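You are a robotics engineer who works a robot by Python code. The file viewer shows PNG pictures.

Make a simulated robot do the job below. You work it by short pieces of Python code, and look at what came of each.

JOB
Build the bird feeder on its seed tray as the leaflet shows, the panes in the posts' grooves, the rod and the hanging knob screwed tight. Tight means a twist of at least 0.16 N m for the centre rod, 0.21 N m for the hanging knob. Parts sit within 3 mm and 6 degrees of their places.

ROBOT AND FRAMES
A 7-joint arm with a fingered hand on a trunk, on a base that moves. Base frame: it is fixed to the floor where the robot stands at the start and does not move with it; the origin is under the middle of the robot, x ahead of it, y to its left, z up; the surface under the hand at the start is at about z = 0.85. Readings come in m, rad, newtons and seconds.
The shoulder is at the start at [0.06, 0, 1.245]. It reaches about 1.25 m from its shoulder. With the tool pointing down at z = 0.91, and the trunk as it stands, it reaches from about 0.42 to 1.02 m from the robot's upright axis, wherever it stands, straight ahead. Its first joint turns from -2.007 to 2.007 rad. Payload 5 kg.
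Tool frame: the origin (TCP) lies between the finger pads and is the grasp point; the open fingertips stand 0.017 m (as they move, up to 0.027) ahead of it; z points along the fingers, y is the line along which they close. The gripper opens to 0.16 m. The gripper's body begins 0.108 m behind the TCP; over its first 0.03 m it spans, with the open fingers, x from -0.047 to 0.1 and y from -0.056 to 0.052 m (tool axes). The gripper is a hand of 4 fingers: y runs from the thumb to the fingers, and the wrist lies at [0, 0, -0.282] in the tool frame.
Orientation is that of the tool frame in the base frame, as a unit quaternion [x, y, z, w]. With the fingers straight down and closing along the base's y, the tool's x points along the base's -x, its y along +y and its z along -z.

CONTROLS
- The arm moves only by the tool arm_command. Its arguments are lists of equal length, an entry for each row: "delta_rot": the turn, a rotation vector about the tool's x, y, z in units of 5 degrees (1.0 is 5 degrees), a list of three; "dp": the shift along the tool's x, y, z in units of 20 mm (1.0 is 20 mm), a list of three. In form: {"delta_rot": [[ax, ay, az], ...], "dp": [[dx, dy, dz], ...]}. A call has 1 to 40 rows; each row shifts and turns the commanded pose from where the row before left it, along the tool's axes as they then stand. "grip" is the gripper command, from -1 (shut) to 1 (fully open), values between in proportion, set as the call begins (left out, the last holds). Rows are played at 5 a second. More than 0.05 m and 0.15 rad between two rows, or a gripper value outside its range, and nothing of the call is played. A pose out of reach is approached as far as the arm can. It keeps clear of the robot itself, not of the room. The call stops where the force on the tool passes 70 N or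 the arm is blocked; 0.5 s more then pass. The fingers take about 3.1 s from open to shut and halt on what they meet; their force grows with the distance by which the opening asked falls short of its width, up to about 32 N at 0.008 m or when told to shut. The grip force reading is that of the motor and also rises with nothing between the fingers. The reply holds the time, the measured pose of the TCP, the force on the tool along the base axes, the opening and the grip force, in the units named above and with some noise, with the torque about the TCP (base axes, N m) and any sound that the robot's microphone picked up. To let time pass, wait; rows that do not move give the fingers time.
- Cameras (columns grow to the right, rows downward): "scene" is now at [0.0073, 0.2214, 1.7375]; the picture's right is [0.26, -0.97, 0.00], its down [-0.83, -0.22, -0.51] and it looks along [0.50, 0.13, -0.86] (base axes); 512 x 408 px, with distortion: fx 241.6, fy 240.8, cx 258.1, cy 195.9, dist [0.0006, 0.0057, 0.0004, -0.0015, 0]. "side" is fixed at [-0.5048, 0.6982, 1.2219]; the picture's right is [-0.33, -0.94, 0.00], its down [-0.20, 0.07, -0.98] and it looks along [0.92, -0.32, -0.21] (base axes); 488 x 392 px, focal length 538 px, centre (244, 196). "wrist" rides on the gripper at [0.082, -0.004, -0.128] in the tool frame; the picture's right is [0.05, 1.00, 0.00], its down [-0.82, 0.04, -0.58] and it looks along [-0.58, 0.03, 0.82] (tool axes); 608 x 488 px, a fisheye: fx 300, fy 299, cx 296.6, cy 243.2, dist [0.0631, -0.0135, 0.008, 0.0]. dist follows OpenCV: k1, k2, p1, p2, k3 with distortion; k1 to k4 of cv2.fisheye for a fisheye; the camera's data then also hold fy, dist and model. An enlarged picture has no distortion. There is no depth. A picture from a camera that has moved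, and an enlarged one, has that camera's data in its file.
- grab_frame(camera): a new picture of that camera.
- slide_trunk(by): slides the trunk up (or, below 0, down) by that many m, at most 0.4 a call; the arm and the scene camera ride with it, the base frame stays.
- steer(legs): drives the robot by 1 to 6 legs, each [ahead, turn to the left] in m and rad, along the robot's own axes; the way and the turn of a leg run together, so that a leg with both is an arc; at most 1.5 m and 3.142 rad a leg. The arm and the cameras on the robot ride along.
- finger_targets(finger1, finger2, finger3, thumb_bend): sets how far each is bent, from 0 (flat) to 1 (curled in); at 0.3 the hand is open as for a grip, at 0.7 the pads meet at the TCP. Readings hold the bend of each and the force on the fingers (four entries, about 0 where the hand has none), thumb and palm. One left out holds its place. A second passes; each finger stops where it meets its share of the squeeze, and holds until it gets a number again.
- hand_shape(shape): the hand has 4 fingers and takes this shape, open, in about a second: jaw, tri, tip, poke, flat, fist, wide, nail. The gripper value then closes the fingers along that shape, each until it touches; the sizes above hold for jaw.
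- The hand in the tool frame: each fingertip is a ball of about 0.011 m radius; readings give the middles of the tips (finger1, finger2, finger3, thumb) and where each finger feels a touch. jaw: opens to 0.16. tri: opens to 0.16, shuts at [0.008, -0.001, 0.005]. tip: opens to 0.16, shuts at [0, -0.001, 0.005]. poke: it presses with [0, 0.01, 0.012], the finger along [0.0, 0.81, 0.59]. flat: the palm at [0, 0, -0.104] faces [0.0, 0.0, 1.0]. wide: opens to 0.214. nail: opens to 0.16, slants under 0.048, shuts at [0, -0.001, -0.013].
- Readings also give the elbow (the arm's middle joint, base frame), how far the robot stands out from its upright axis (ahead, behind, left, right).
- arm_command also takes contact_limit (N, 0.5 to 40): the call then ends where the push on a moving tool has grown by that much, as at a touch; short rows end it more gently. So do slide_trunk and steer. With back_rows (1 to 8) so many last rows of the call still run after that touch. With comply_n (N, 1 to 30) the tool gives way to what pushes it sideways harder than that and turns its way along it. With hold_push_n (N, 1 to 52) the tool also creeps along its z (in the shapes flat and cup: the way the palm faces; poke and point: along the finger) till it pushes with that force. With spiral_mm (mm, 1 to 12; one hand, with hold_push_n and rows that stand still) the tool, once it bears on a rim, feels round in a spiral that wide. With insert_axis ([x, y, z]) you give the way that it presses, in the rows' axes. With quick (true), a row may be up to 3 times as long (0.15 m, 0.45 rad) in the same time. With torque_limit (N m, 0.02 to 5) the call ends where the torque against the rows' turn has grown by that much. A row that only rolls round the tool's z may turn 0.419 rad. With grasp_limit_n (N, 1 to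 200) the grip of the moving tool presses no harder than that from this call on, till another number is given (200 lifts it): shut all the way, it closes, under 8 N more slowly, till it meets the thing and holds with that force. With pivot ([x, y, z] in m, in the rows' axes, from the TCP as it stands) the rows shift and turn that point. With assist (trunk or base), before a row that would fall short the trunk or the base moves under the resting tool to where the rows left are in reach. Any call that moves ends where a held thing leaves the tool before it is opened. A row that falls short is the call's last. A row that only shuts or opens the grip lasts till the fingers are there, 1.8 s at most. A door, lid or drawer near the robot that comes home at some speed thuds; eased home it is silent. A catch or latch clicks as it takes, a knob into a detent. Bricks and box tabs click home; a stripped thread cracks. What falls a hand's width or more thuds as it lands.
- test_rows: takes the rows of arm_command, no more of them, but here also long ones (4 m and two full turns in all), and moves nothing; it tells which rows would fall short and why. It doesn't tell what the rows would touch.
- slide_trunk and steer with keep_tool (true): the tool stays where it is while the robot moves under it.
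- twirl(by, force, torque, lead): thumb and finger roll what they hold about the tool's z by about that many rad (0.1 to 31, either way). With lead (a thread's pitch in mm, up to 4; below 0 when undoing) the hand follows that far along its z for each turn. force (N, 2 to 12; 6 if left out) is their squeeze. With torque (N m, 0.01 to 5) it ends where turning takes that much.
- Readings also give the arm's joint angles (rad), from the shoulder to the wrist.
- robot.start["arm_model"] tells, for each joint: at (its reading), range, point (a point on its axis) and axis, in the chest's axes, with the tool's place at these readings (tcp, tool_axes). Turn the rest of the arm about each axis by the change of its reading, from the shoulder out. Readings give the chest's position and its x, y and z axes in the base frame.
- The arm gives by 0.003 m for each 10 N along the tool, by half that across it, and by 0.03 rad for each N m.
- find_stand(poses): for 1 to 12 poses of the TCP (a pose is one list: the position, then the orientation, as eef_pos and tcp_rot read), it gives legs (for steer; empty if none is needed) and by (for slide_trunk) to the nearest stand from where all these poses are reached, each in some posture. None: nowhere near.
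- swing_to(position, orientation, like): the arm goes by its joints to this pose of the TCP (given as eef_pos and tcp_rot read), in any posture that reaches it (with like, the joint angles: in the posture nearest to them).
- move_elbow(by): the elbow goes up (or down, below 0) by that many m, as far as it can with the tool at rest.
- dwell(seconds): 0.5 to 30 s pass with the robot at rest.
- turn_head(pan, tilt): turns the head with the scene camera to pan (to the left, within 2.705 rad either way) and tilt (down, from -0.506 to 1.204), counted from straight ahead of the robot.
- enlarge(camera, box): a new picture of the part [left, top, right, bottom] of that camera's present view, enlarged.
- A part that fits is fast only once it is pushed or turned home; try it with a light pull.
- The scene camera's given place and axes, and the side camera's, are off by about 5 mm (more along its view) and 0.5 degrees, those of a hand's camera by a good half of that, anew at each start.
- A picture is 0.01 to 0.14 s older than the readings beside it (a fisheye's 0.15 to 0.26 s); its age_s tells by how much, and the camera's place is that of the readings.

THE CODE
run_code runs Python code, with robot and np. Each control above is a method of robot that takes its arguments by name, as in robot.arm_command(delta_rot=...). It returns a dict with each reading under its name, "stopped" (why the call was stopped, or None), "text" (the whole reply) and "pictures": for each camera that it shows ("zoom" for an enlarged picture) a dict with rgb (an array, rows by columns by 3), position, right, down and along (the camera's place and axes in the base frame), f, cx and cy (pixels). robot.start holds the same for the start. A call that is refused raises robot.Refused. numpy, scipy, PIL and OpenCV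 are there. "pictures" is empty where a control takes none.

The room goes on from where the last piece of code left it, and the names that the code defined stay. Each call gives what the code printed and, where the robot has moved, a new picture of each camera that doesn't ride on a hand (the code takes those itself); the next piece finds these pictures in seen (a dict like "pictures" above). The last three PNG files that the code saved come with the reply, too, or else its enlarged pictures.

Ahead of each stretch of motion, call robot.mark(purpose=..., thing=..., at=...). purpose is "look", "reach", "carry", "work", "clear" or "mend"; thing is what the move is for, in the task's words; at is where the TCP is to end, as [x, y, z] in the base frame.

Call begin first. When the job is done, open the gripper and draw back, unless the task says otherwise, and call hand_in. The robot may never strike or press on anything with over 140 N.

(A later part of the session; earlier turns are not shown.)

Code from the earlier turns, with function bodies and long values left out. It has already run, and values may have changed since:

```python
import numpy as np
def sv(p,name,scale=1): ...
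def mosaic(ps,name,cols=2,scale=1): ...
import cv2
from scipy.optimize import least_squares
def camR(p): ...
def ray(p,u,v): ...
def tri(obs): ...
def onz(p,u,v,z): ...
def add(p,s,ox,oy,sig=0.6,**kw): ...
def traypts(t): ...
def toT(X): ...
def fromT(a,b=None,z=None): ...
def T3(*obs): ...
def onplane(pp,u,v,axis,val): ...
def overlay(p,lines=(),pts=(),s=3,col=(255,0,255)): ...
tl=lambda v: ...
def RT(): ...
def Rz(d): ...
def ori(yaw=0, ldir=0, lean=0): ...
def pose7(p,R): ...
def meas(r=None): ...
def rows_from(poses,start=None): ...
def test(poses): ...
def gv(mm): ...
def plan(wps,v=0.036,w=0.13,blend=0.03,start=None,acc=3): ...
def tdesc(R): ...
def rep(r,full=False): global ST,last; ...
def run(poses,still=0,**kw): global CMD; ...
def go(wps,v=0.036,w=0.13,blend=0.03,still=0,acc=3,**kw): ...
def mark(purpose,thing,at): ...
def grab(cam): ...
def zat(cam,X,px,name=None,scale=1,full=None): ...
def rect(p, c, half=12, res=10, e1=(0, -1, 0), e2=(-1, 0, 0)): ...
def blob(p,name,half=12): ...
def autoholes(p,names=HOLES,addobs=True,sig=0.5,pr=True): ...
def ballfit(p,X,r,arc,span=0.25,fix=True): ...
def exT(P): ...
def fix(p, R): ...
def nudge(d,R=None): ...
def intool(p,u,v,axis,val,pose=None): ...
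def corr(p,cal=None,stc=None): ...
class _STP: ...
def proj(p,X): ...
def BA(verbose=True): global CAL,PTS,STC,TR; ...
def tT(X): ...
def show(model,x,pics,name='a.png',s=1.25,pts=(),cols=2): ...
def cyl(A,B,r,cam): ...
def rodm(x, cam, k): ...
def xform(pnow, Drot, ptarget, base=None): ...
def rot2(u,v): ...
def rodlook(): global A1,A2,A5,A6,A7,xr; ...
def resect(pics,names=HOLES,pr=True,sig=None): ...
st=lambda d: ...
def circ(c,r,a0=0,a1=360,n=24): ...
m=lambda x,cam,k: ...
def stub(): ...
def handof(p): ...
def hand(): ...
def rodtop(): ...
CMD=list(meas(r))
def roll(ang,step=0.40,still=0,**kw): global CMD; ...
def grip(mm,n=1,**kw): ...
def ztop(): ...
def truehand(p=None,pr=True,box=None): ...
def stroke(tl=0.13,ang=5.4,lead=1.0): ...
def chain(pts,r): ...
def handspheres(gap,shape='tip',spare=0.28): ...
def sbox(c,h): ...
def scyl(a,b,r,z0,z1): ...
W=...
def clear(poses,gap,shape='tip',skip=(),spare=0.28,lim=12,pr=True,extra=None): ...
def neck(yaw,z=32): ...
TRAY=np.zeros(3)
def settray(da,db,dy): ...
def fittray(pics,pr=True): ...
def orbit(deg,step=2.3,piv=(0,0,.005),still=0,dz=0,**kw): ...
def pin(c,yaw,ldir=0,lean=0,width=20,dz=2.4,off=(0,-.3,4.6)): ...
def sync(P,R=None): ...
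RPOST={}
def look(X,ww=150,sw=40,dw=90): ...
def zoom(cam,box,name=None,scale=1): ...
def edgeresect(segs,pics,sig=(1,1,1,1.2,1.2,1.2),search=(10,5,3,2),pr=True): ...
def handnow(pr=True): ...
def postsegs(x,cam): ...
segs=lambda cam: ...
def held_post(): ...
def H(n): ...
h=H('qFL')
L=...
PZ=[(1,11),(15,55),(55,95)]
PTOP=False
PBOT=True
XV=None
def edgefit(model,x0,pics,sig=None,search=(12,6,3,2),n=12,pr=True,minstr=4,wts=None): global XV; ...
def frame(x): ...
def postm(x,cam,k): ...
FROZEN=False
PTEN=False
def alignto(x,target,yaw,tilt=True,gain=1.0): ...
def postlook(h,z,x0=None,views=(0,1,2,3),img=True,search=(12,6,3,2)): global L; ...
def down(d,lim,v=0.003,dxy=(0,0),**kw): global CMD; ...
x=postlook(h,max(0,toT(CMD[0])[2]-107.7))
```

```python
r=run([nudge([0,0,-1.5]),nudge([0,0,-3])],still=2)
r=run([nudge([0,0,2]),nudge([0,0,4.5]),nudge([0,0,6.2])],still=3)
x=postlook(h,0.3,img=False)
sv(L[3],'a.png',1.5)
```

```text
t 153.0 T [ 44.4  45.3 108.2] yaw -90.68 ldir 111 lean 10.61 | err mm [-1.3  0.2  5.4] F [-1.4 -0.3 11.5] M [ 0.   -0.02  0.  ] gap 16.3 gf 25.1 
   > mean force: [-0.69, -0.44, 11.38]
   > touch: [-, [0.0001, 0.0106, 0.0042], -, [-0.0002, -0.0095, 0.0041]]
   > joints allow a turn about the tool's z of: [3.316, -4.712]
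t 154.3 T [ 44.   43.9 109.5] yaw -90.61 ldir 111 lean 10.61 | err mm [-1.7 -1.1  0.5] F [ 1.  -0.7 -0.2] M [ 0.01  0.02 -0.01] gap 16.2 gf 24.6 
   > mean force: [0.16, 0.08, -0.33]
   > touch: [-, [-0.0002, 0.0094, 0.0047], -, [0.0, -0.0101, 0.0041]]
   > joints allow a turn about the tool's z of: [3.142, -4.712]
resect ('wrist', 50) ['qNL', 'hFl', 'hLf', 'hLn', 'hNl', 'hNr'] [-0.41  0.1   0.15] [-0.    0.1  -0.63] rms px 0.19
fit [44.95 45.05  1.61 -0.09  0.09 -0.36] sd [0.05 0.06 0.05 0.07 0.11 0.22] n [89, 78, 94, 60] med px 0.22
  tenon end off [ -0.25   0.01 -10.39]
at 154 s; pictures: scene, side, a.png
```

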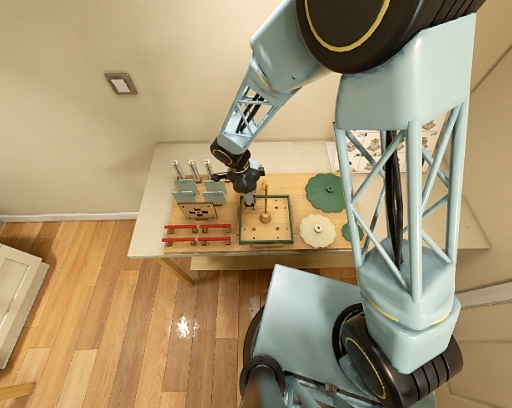

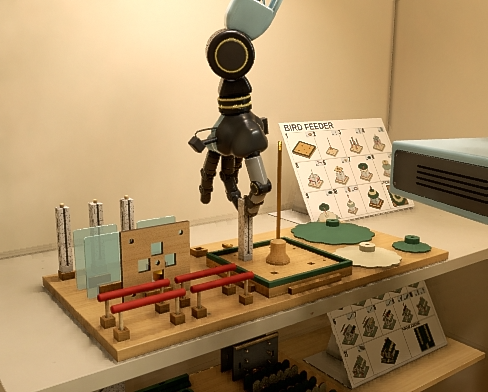

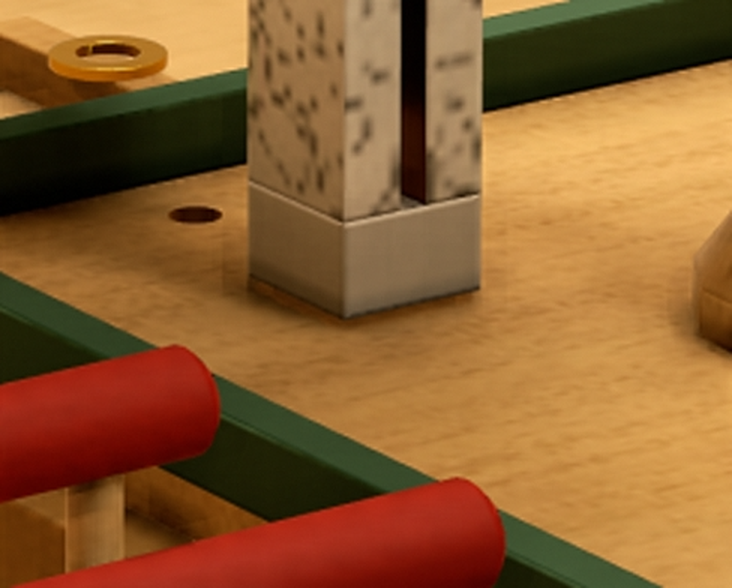

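```python
r=run([nudge([0,0,-3]),nudge([0,0,-6]),nudge([0,0,-9]),nudge([0,0,-11.5])],still=3,grasp_limit_n=200)
x=postlook(h,0,img=False)
r=run([nudge([0,0,4]),nudge([0,0,8]),nudge([0,0,11])],still=3)
x=postlook(h,0.5,img=False)
sv(L[3],'a.png',1.5)
```

```text
t 155.8 T [ 43.4  45.7 106.8] yaw -90.77 ldir 111 lean 10.72 | err mm [-2.3  0.6  9.3] F [-1.8 -1.  23.3] M [-0.01  0.02 -0.02] gap 16.8 gf 32.0 
   > mean force: [-1.71, -1.38, 22.94]
   > touch: [-, [0.0001, 0.0097, 0.0051], -, [0.0003, -0.0097, 0.0047]]
   > joints allow a turn about the tool's z of: [3.316, -4.712]
resect ('wrist', 51) ['qNL', 'hFl', 'hLf', 'hLn', 'hNl', 'hNr'] [ 0.16 -0.13  0.95] [-0.2   0.23  0.  ] rms px 0.18
fit [45.18 45.12 -0.1  -0.12  0.35 -0.22] sd [0.06 0.07 0.05 0.07 0.12 0.23] n [89, 73, 94, 57] med px 0.27
  tenon end off [ -0.     0.03 -12.1 ]
t 157.1 T [ 44.3  45.1 107. ] yaw -90.61 ldir 111 lean 10.72 | err mm [-1.5  0.1 -1.5] F [ 1.  -0.3  0.3] M [-0.01 -0.02  0.  ] gap 16.2 gf 32.0 
   > mean force: [0.1, -0.11, -0.17]
   > touch: [-, [0.0, 0.0103, 0.0054], -, [-0.0004, -0.0104, 0.0041]]
   > joints allow a turn about the tool's z of: [3.142, -4.712]
resect ('wrist', 52) ['qNL', 'hFl', 'hLf', 'hLn', 'hNl', 'hNr'] [0.72 0.01 0.52] [-0.1  -0.16 -0.81] rms px 0.25
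fit [45.06 45.26  1.22  0.06  0.12 -0.21] sd [0.05 0.06 0.05 0.06 0.11 0.21] n [91, 72, 90, 60] med px 0.24
  tenon end off [ -0.17   0.21 -10.78]
at 157 s; pictures: scene, side, a.png
```

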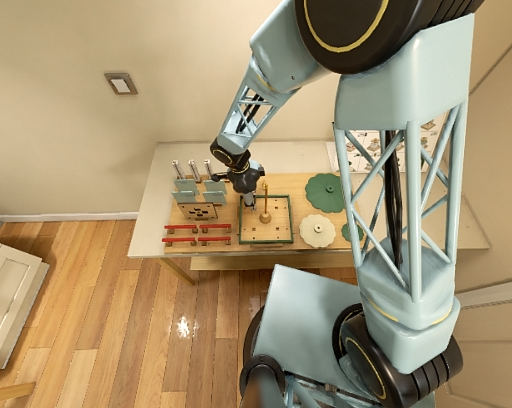

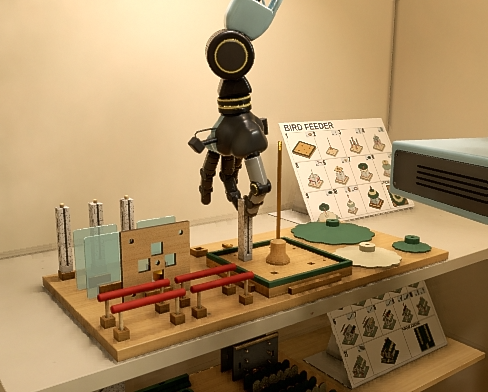

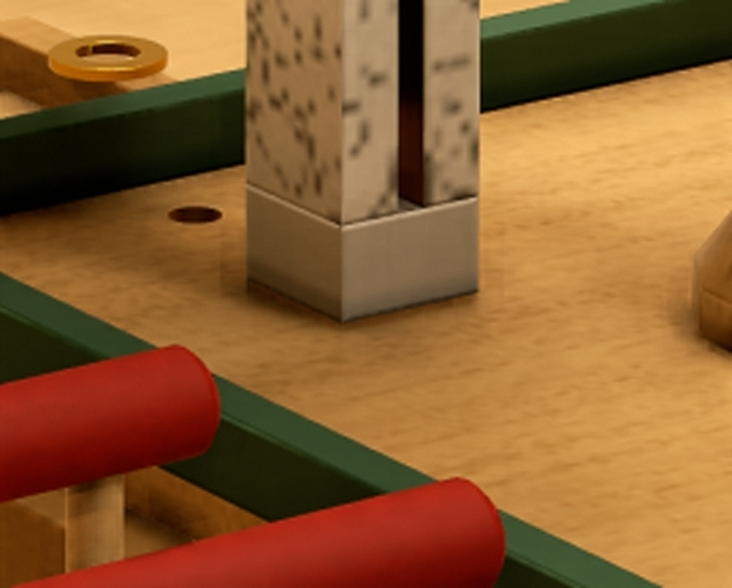

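```python
r=run([nudge([0,0,-2])],still=1)
mark('clear','post',nudge([0,0,45])[0])
r=grip(38)
P,R=handnow(pr=False) if 0 else (None,None)
del W['rackpost4']; W['postFL']=sbox([45,45,63.5],[10,10,63.5])
def to_hover(i,lean,via):
    hov=pin([195,RPOST[i][1],130],-90,lean,10)
    mark('reach','post',pin([195,RPOST[i][1],100.6],-90,lean,10)[0])
    ps=plan([nudge([0,0,45])]+via+[pin([190,RPOST[i][1]-6,150],-90,lean,10),hov],v=0.034,blend=0.02)
    o=clear(ps,38,spare=0); assert not o or o[0][1][0]>2
    return run(ps,still=2)
r=to_hover(3,-90,[])
L=look([195,221,80],ww=220)
PZ=[(15,60),(60,118)];PBOT=False;PTOP=True;FROZEN=True
segs=lambda cam: postsegs(RPOST[3],cam)+postsegs(RPOST[2],cam)
edgeresect(segs,[L[0]]); P,R=handnow(); FROZEN=False
Z=zat('side',fromT(45,45,60),110)
mosaic([overlay(L[0],[tT(np.array(s)) for s in segs(toT(corr(L[0])['position']))],s=1.3),overlay(Z,s=1.5)],'a.png')
```

```text
t 157.7 T [ 44.7  45.5 107.2] yaw -90.61 ldir 111 lean 10.72 | err mm [-1.   0.5  0.7] F [-0.9 -0.3  1.4] M [ 0.02 -0.01  0.04] gap 16.2 gf 31.7 
   > touch: [-, [-0.0009, 0.0101, 0.005], -, [-0.0007, -0.0097, 0.0036]]
   > joints allow a turn about the tool's z of: [3.142, -4.712]
t 159.4 T [ 44.6  44.9 106.7] yaw -90.61 ldir 111 lean 10.72 | err mm [-1.1 -0.2  0.2] F [0.4 0.5 0.4] M [0.   0.   0.01] gap 37.1 gf 0.2 
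   > mean force: [-0.31, -0.22, 0.79]
   > joints allow a turn about the tool's z of: [3.142, -4.712]
clear: [('th', 'postFL', 8.0, 0), ('th', 'rackpost3', 9.4, 10), ('f2', 'postFL', 10.0, 0), ('f2', 'rackpost3', 10.8, 10)]
t 162.1 T [193.3 221.3 134.9] yaw -90.29 ldir -109 lean 10.40 | err mm [-1.7  1.2  0.4] F [0.  0.5 0.1] M [ 0.02 -0.02 -0.02] gap 37.1 gf 0.2 
   > mean force: [0.37, 0.08, -0.13]
   > joints allow a turn about the tool's z of: [3.142, -4.363]
fit [ 2.03 -0.5   0.03  0.02  4.61 -2.32] sd [0.06 0.06 0.19 1.12 1.02 0.9 ] n [188] med px 0.32
  true hand [195.28 220.98 134.1 ] yaw -90.39 ldir -108 lean 10.28 | cam-read [193.25 221.48 134.08] | cmd [195.02 220.06 134.54] yaw -90.30 ldir -109 lean 10.57
at 162 s; pictures: scene, side, a.png
```

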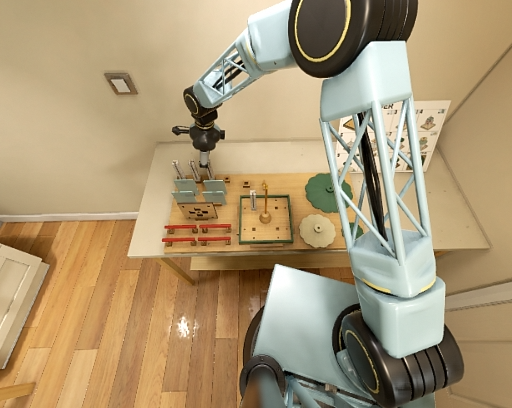

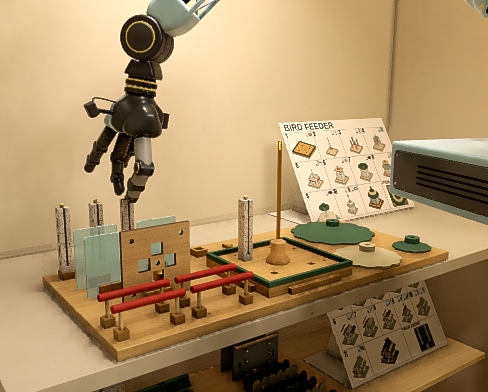

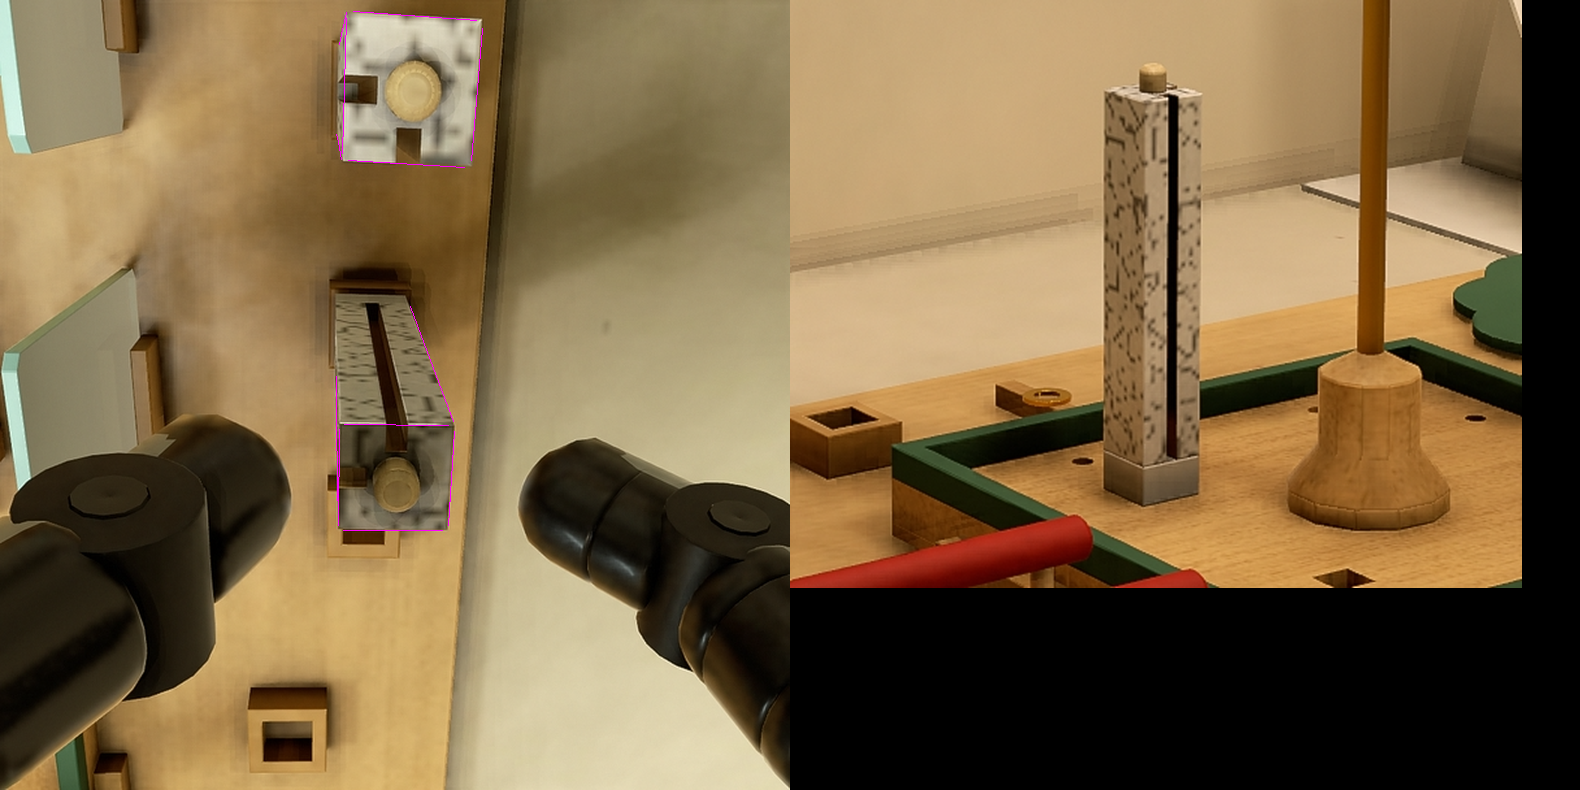

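```python
def heldpost(pose,c):
    # spheres of the post in the tool frame, given the pinch centre c at that pose
    P=np.array([[c[0],c[1],z] for z in np.arange(c[2]-105,c[2]+15,8)]); Pt=(tT(P)-pose[0])@pose[1]*1000
    return np.c_[Pt,np.full(len(P),14.)]
def pickpost(i,lean):
    sync(P,R); c=[195.0,RPOST[i][1]-.1,100.6]; g=pin(c,-90,lean,10)
    go([g],v=0.015,grip=gv(34)); r=grip(0,grasp_limit_n=25); assert 0.013<r['finger_gap']<0.019
    W.pop('rackpost%d'%i,None); return heldpost(g,c)
hp=pickpost(3,-90)
h=H('qFR'); mark('carry','post',pin([h[0],h[1],105],-90,-90,10)[0])
ps=plan([pin([195,220,146],-90,-90,10),pin([170,90,146],-90,-90,10),pin([h[0]+14,h[1]+6,146],-90,-90,10),pin([h[0],h[1],122],-90,-90,10)],v=0.03,blend=0.018)
o=clear(ps,16,extra=hp,skip=[('held','board'),('held','tray')]); assert not o or o[0][1][0]>4
r=run(ps,still=3)
PZ=[(1,11),(15,55),(55,95)];PTOP=False;PBOT=True
x=postlook(h,19,search=(16,10,6,3,2))
```

```text
t 163.3 T [193.2 218.8 106.2] yaw -90.20 ldir -112 lean 10.67 | err mm [-1.8 -1.1  1.1] F [-0.1  0.3  0.4] M [0.   0.01 0.  ] gap 33.9 gf 0.1 
   > joints allow a turn about the tool's z of: [3.142, -4.363]
t 165.0 T [193.2 218.7 106.2] yaw -90.20 ldir -112 lean 10.51 | err mm [-1.8 -1.2  1.1] F [0.  0.1 1.4] M [-0.01  0.01 -0.03] gap 15.8 gf 25.0 
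   > mean force: [-0.08, -0.05, 0.17]
   > touch: [-, [-0.0004, 0.0099, 0.006], -, [0.0008, -0.0097, 0.0045]]
   > joints allow a turn about the tool's z of: [3.142, -4.363]
clear: all > 12
t 169.0 T [ 42.9 -49.  124.3] yaw -90.20 ldir -112 lean 10.67 | err mm [-1.8 -3.3 -2.2] F [ 0.1 -0.1 -1.6] M [ 0.01 -0.01 -0.01] gap 15.7 gf 25.1 
   > mean force: [0.1, -0.19, -0.28]
   > touch: [-, [0.0004, 0.0102, 0.0056], -, [-0.0005, -0.01, 0.0036]]
   > joints allow a turn about the tool's z of: [3.84, -4.363]
resect ('wrist', 58) ['qNL', 'qNR', 'hFl', 'hFr', 'hLn', 'hRn', 'hNl'] [-0.01  1.19  0.52] [ 0.34  0.14 -0.29] rms px 0.11
fit [ 43.99 -45.9   16.37   0.32   0.08   0.85] sd [0.06 0.07 0.08 0.12 0.12 0.27] n [74, 77, 76, 37] med px 0.21
  tenon end off [-0.79 -0.99  4.37]
at 169 s; pictures: scene, side, a.png
```

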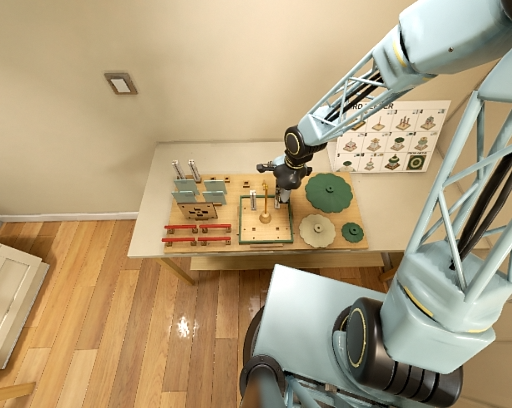

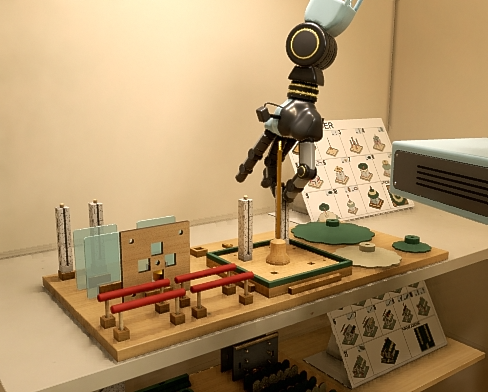

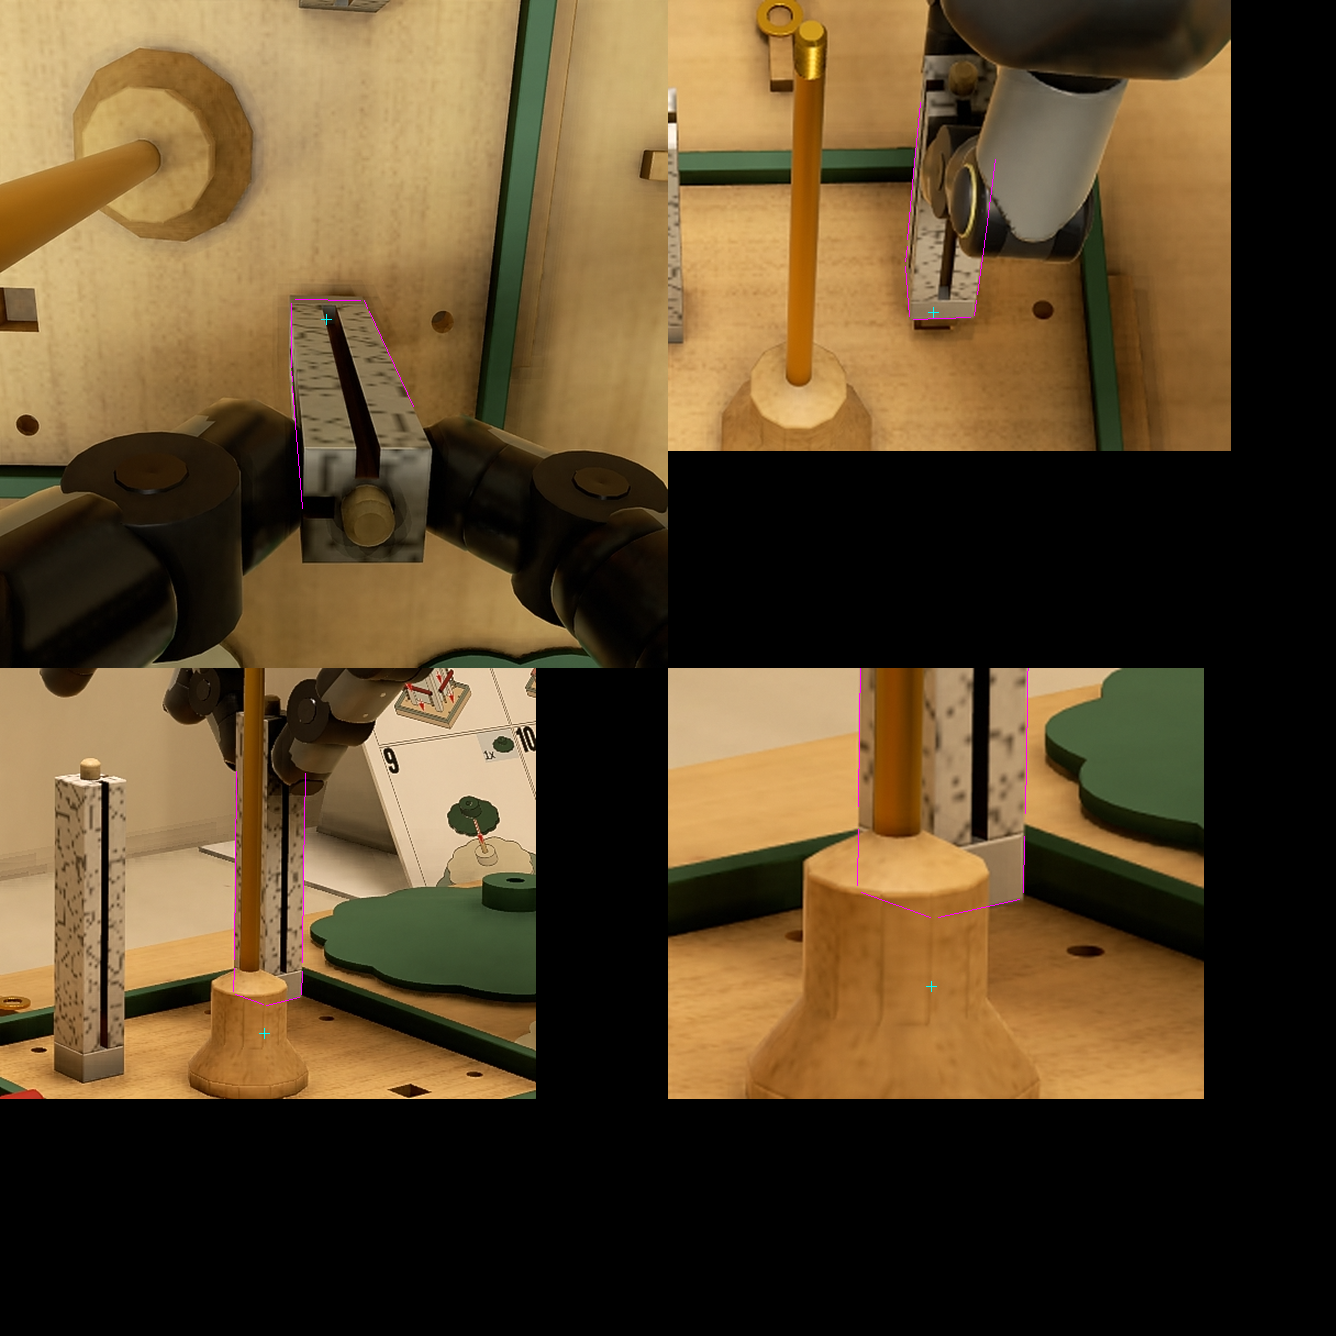

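```python
Z=zat('wrist',fromT(h[0],h[1],16),60); Z2=zat('scene',fromT(h[0],h[1],16),22)
def band(x,cam,k):
    c,M=frame(x); f=lambda *v:c+M@np.array(v,float); S=[]
    for z in (0,12):
        q=[f(10,10,z),f(10,-10,z),f(-10,-10,z),f(-10,10,z)]; S+=[(q[i],q[(i+1)%4]) for i in range(4)]
    return S
show(band,x,[Z,Z2],s=1.3)
```

```text
at 169 s; pictures: a.png
```

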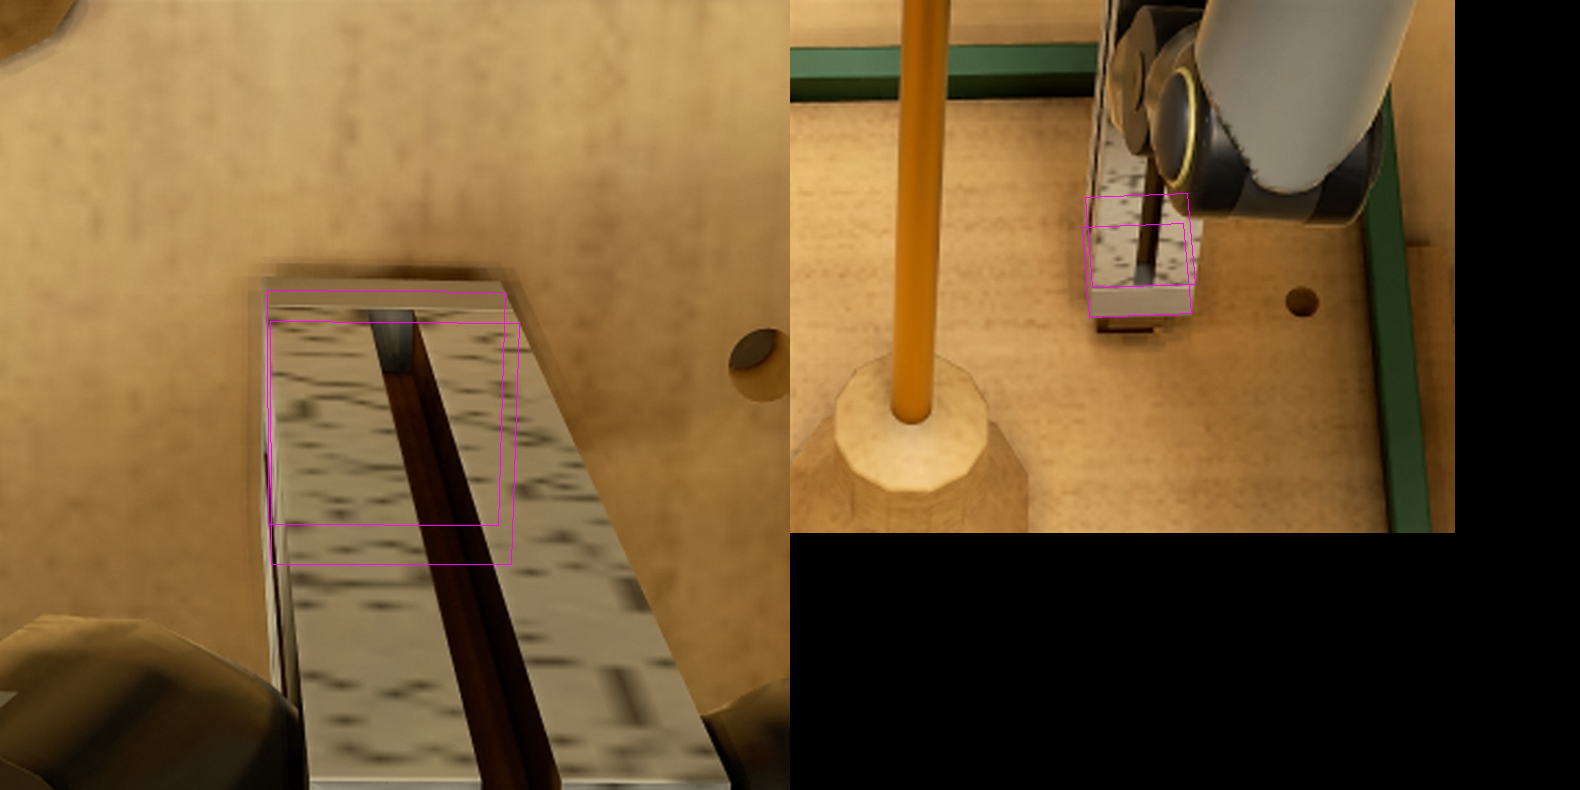

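```python
rep(robot.dwell(seconds=0.5))
fittray([zat('scene',fromT(0,0,0),70)])
h=H('qFR'); x=postlook(h,16.4,img=False)
Z=zat('wrist',fromT(h[0],h[1],16),60); Z2=zat('scene',fromT(h[0],h[1],16),22); show(band,x,[Z,Z2],s=1.3)
```

```text
t 169.5 T [ 42.9 -48.8 124.3] yaw -90.20 ldir -112 lean 10.51 | err mm [-1.8 -3.1 -2.2] F [ 0.6  0.2 -0.5] M [-0.02  0.01  0.04] gap 15.7 gf 25.1 
   > mean force: [0.17, 0.12, 0.07]
   > touch: [-, [-0.0001, 0.0092, 0.0058], -, [-0.0005, -0.0097, 0.0041]]
tray [ 0.05  0.32 -0.31] 8 rms 0.05
resect ('wrist', 59) ['qNL', 'qNR', 'hFl', 'hFr', 'hLn', 'hRn', 'hNl'] [0.09 0.43 0.27] [ 0.17  0.06 -0.32] rms px 0.09
fit [ 43.81 -45.79  16.4    0.19   0.1    1.62] sd [0.07 0.07 0.08 0.12 0.12 0.35] n [81, 79, 72, 35] med px 0.30
  tenon end off [-1.   -0.91  4.4 ]
at 169 s; pictures: scene, side, a.png
```

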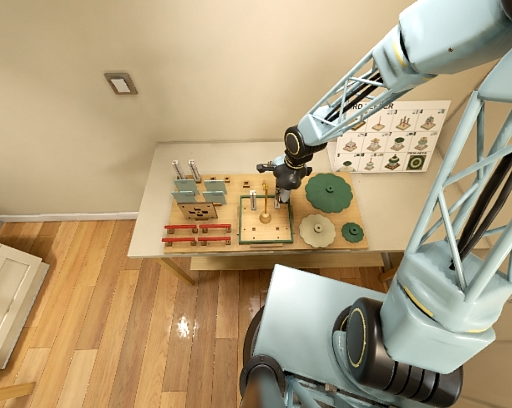

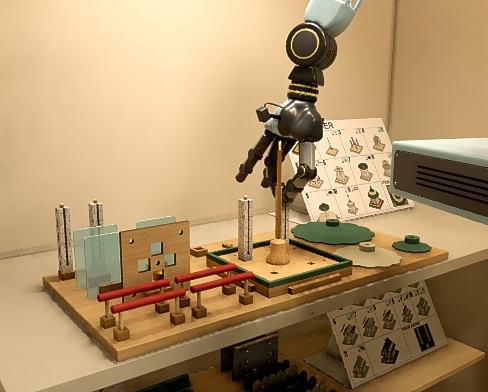

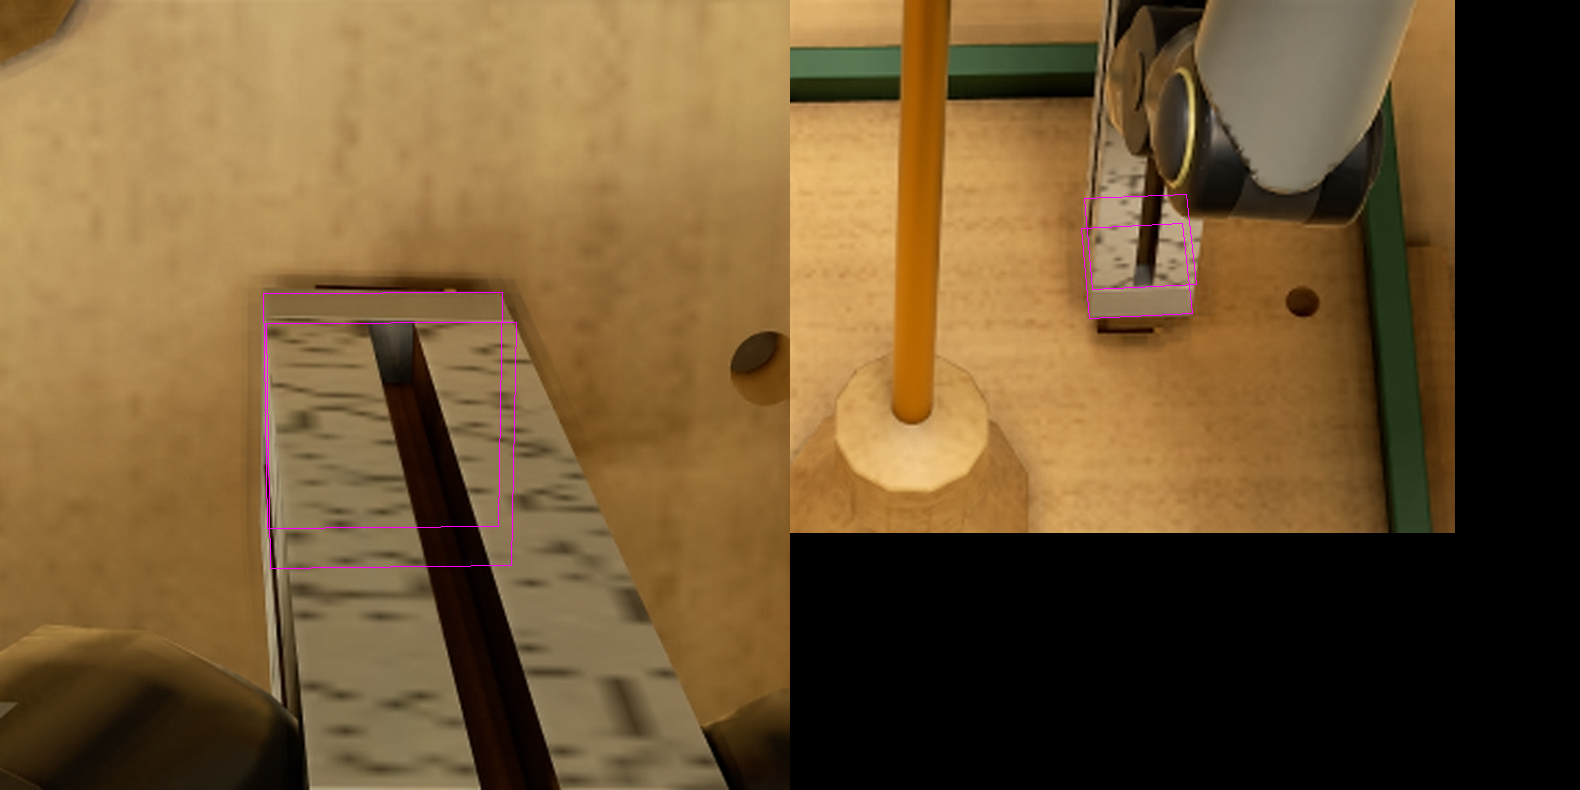

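```python
def postlook(h,z,x0=None,views=(0,1,2,3),img=True,search=(12,6,3,2),yaw=0):
    global L
    fw,fs,fd=grab('wrist'),grab('scene'),grab('side')
    L=[zat('wrist',fromT(h[0],h[1],z+30),170,full=fw),zat('scene',fromT(h[0],h[1],z+30),38,full=fs),zat('side',fromT(h[0],h[1],z+45),110,full=fd),zat('side',fromT(h[0],h[1],z),45,full=fd)]
    resect([zat('wrist',fromT(h[0]*.4,h[1]*.4,0),260,full=fw)])
    x=edgefit(postm,[h[0],h[1],z,0,0,yaw] if x0 is None else x0,[L[i] for i in views],sig=[5,5,3,3,3,.15],search=search)
    c,M=frame(x); print('  tenon end off',((c+M@[0,0,-12])-h).round(2))
    if img: show(postm,x,L,pts=[h],s=1.1)
    return x
x=postlook(h,16.4,img=False,search=(6,3,2))
r=go([alignto(x,[h[0],h[1],13.5],TRAY[2])],v=0.002,w=0.006,still=3)
x=postlook(h,13.5,search=(6,3,2),yaw=TRAY[2])
```

```text
resect ('wrist', 59) ['qNL', 'qNR', 'hFl', 'hFr', 'hLn', 'hRn', 'hNl'] [0.09 0.43 0.26] [ 0.16  0.06 -0.34] rms px 0.10
fit [ 43.65 -45.7   16.4    0.75  -0.08   1.09] sd [0.08 0.06 0.08 0.13 0.1  0.35] n [70, 83, 72, 35] med px 0.33
  tenon end off [-1.28 -0.79  4.4 ]
t 171.5 T [ 42.4 -46.2 122. ] yaw -91.17 ldir -115 lean 11.31 | err mm [-2.  -1.5 -1.6] F [-0.6 -0.7 -0.4] M [-0.02 -0.01  0.01] gap 15.7 gf 24.5 
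   > mean force: [-0.05, -0.08, -0.71]
   > touch: [-, [0.0003, 0.0097, 0.0052], -, [0.0005, -0.0096, 0.0039]]
   > joints allow a turn about the tool's z of: [3.84, -4.363]
resect ('wrist', 60) ['qNL', 'qNR', 'hFl', 'hFr', 'hLn', 'hRn', 'hNl'] [-0.    0.59 -0.3 ] [ 0.13  0.01 -0.41] rms px 0.12
fit [ 44.95 -43.41  13.63  -0.06  -0.71   0.89] sd [0.06 0.07 0.09 0.1  0.13 0.29] n [85, 79, 70, 31] med px 0.32
  tenon end off [0.19 1.64 1.63]
at 172 s; pictures: scene, side, a.png
```

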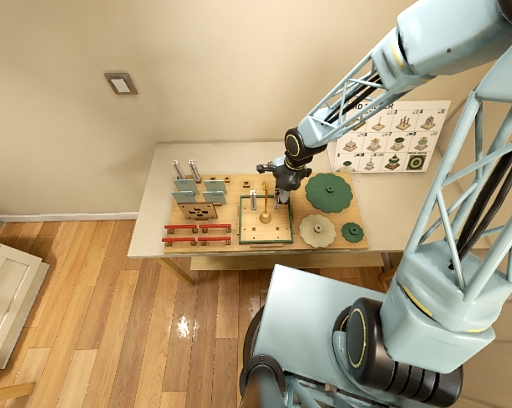

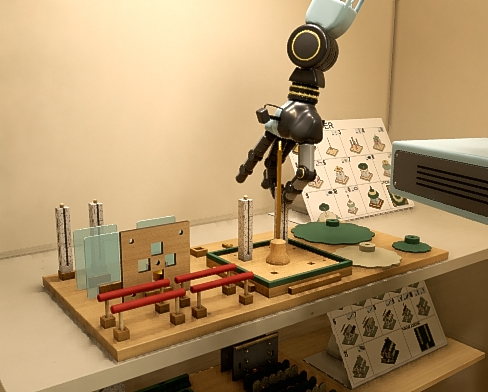

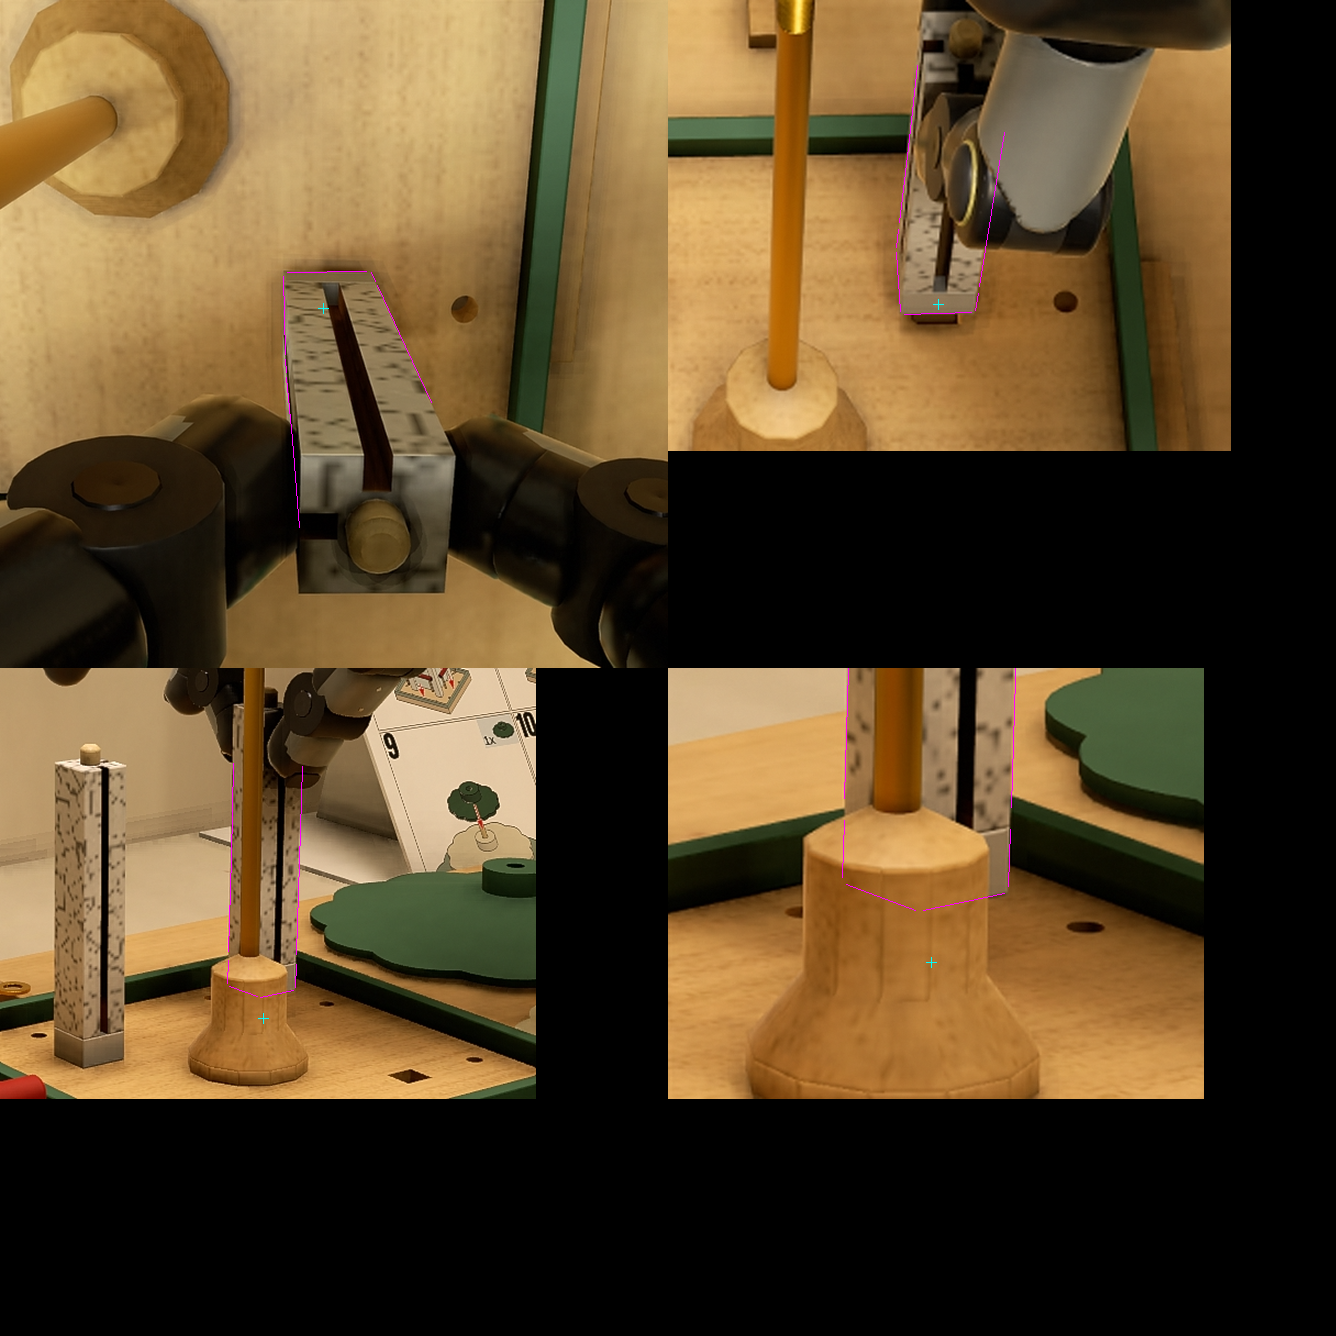

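```python
import inspect
_lsq=least_squares
def edgefit(model,x0,pics,sig=None,search=(12,6,3,2),n=12,pr=True,minstr=4,wts=None):
    global XV
    x=np.array(x0,float); x0=x.copy(); Q=[corr(p) for p in pics]; cp=[toT(q['position']) for q in Q]
    G=[cv2.GaussianBlur(p['rgb'].astype('f'),(0,0),0.7) for p in pics]; ts=(np.arange(n)+.5)/n
    def pts(x,k):
        S=model(x,cp[k],k)
        if not len(S): return np.zeros((0,2)),np.zeros((0,2))
        S=np.array(S); X=S[:,None,0]+ts[None,:,None]*(S[:,None,1]-S[:,None,0]); d=(S[:,1]-S[:,0]); d/=np.linalg.norm(d,axis=1)[:,None]
        u=proj(Q[k],tT(X.reshape(-1,3))); u2=proj(Q[k],tT((X+d[:,None]*.2).reshape(-1,3))); t=u2-u; t/=np.linalg.norm(t,axis=1)[:,None]+1e-12
        return u,np.c_[-t[:,1],t[:,0]]
    for L in search:
        M=[]; XV=x.copy()
        for k in range(len(pics)):
            u,nn=pts(x,k); Hh,Ww=G[k].shape[:2]; o=np.arange(-L,L+.01,.25)
            if not len(u): M.append((np.zeros(0,bool),u,nn)); continue
            s=u[:,None]+o[None,:,None]*nn[:,None]-.5; tt=np.c_[nn[:,1],-nn[:,0]]
            v=sum(cv2.remap(G[k],(s[...,0]+e*tt[:,None,0]).astype('f'),(s[...,1]+e*tt[:,None,1]).astype('f'),cv2.INTER_LINEAR) for e in (-6,-4,-2,0,2,4,6))/7
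            g=np.linalg.norm(v[:,4:]-v[:,:-4],axis=2); oo=o[2:-2]; gw=g*np.exp(-.5*(oo/L)**2); j=gw.argmax(1); st=g[np.arange(len(j)),j]
            off=np.array([(lambda w,a:(w*a).sum()/max(w.sum(),1e-9))(np.maximum(g[i,max(0,jj-4):jj+5]-.6*g[i,jj],0),oo[max(0,jj-4):jj+5]) for i,jj in enumerate(j)])
            ok=(st>minstr)&(u[:,0]>L)&(u[:,0]<Ww-L)&(u[:,1]>L)&(u[:,1]<Hh-L)&(j>0)&(j<len(oo)-1)
            M.append((ok,u+off[:,None]*nn,nn))
        def res(x):
            r=[((pts(x,k)[0]-m[1])*m[2]).sum(1)[m[0]]*(1 if wts is None else wts[k]) for k,m in enumerate(M)]
            if sig is not None: r.append(np.tile((x-x0)/np.array(sig)/10,100))
            return np.concatenate(r)
        s=least_squares(res,x,loss='cauchy',f_scale=max(.7,L/6),max_nfev=25); x=s.x
    XV=None; sd=np.sqrt(np.diag(np.linalg.pinv(s.jac.T@s.jac))); nn=sum(int(m[0].sum()) for m in M)
    if pr: print('fit',x.round(2),'sd',sd.round(2),'n',[int(m[0].sum()) for m in M],'med px %.2f'%np.median(abs(s.fun[:nn])))
    return x
def tenoff(x,h):
    c,M=frame(x); return (c+M@[0,0,-12])-h
x=postlook(h,13.5,x0=np.r_[x[:5],-.6],search=(6,3,2),img=False); e=tenoff(x,h)
r=go([nudge([-e[0],-e[1],-.3])],v=0.0008,acc=1,still=3)
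x=postlook(h,13.2,x0=np.r_[x[:3]-[e[0],e[1],.3],x[3:5],-.6],search=(8,4,3,2))
```

```text
resect ('wrist', 60) ['qNL', 'qNR', 'hFl', 'hFr', 'hLn', 'hRn', 'hNl'] [-0.04  0.6  -0.29] [ 0.12  0.02 -0.41] rms px 0.11
fit [ 44.91 -43.44  13.71  -0.4   -0.19  -0.58] sd [0.07 0.05 0.11 0.09 0.11 0.13] n [73, 77, 71, 30] med px 0.24
  tenon end off [0.22 1.49 1.71]
t 172.6 T [ 42.9 -46.4 123.9] yaw -91.17 ldir -115 lean 11.31 | err mm [-1.3 -0.1  0.6] F [ 0.2 -0.9  0.2] M [0.01 0.03 0.03] gap 15.7 gf 25.1 
   > mean force: [-0.09, 0.06, -0.22]
   > touch: [-, [-0.0006, 0.0092, 0.0052], -, [-0.0007, -0.011, 0.0038]]
   > joints allow a turn about the tool's z of: [3.84, -4.363]
resect ('wrist', 61) ['qNL', 'qNR', 'hFl', 'hFr', 'hLn', 'hRn', 'hNl'] [-0.21  0.42 -0.59] [0.08 0.02 0.25] rms px 0.13
fit [ 44.9  -44.21  13.54  -0.42  -0.19  -0.6 ] sd [0.07 0.06 0.09 0.09 0.09 0.13] n [73, 81, 66, 31] med px 0.27
  tenon end off [0.22 0.73 1.54]
at 173 s; pictures: scene, side, a.png
```

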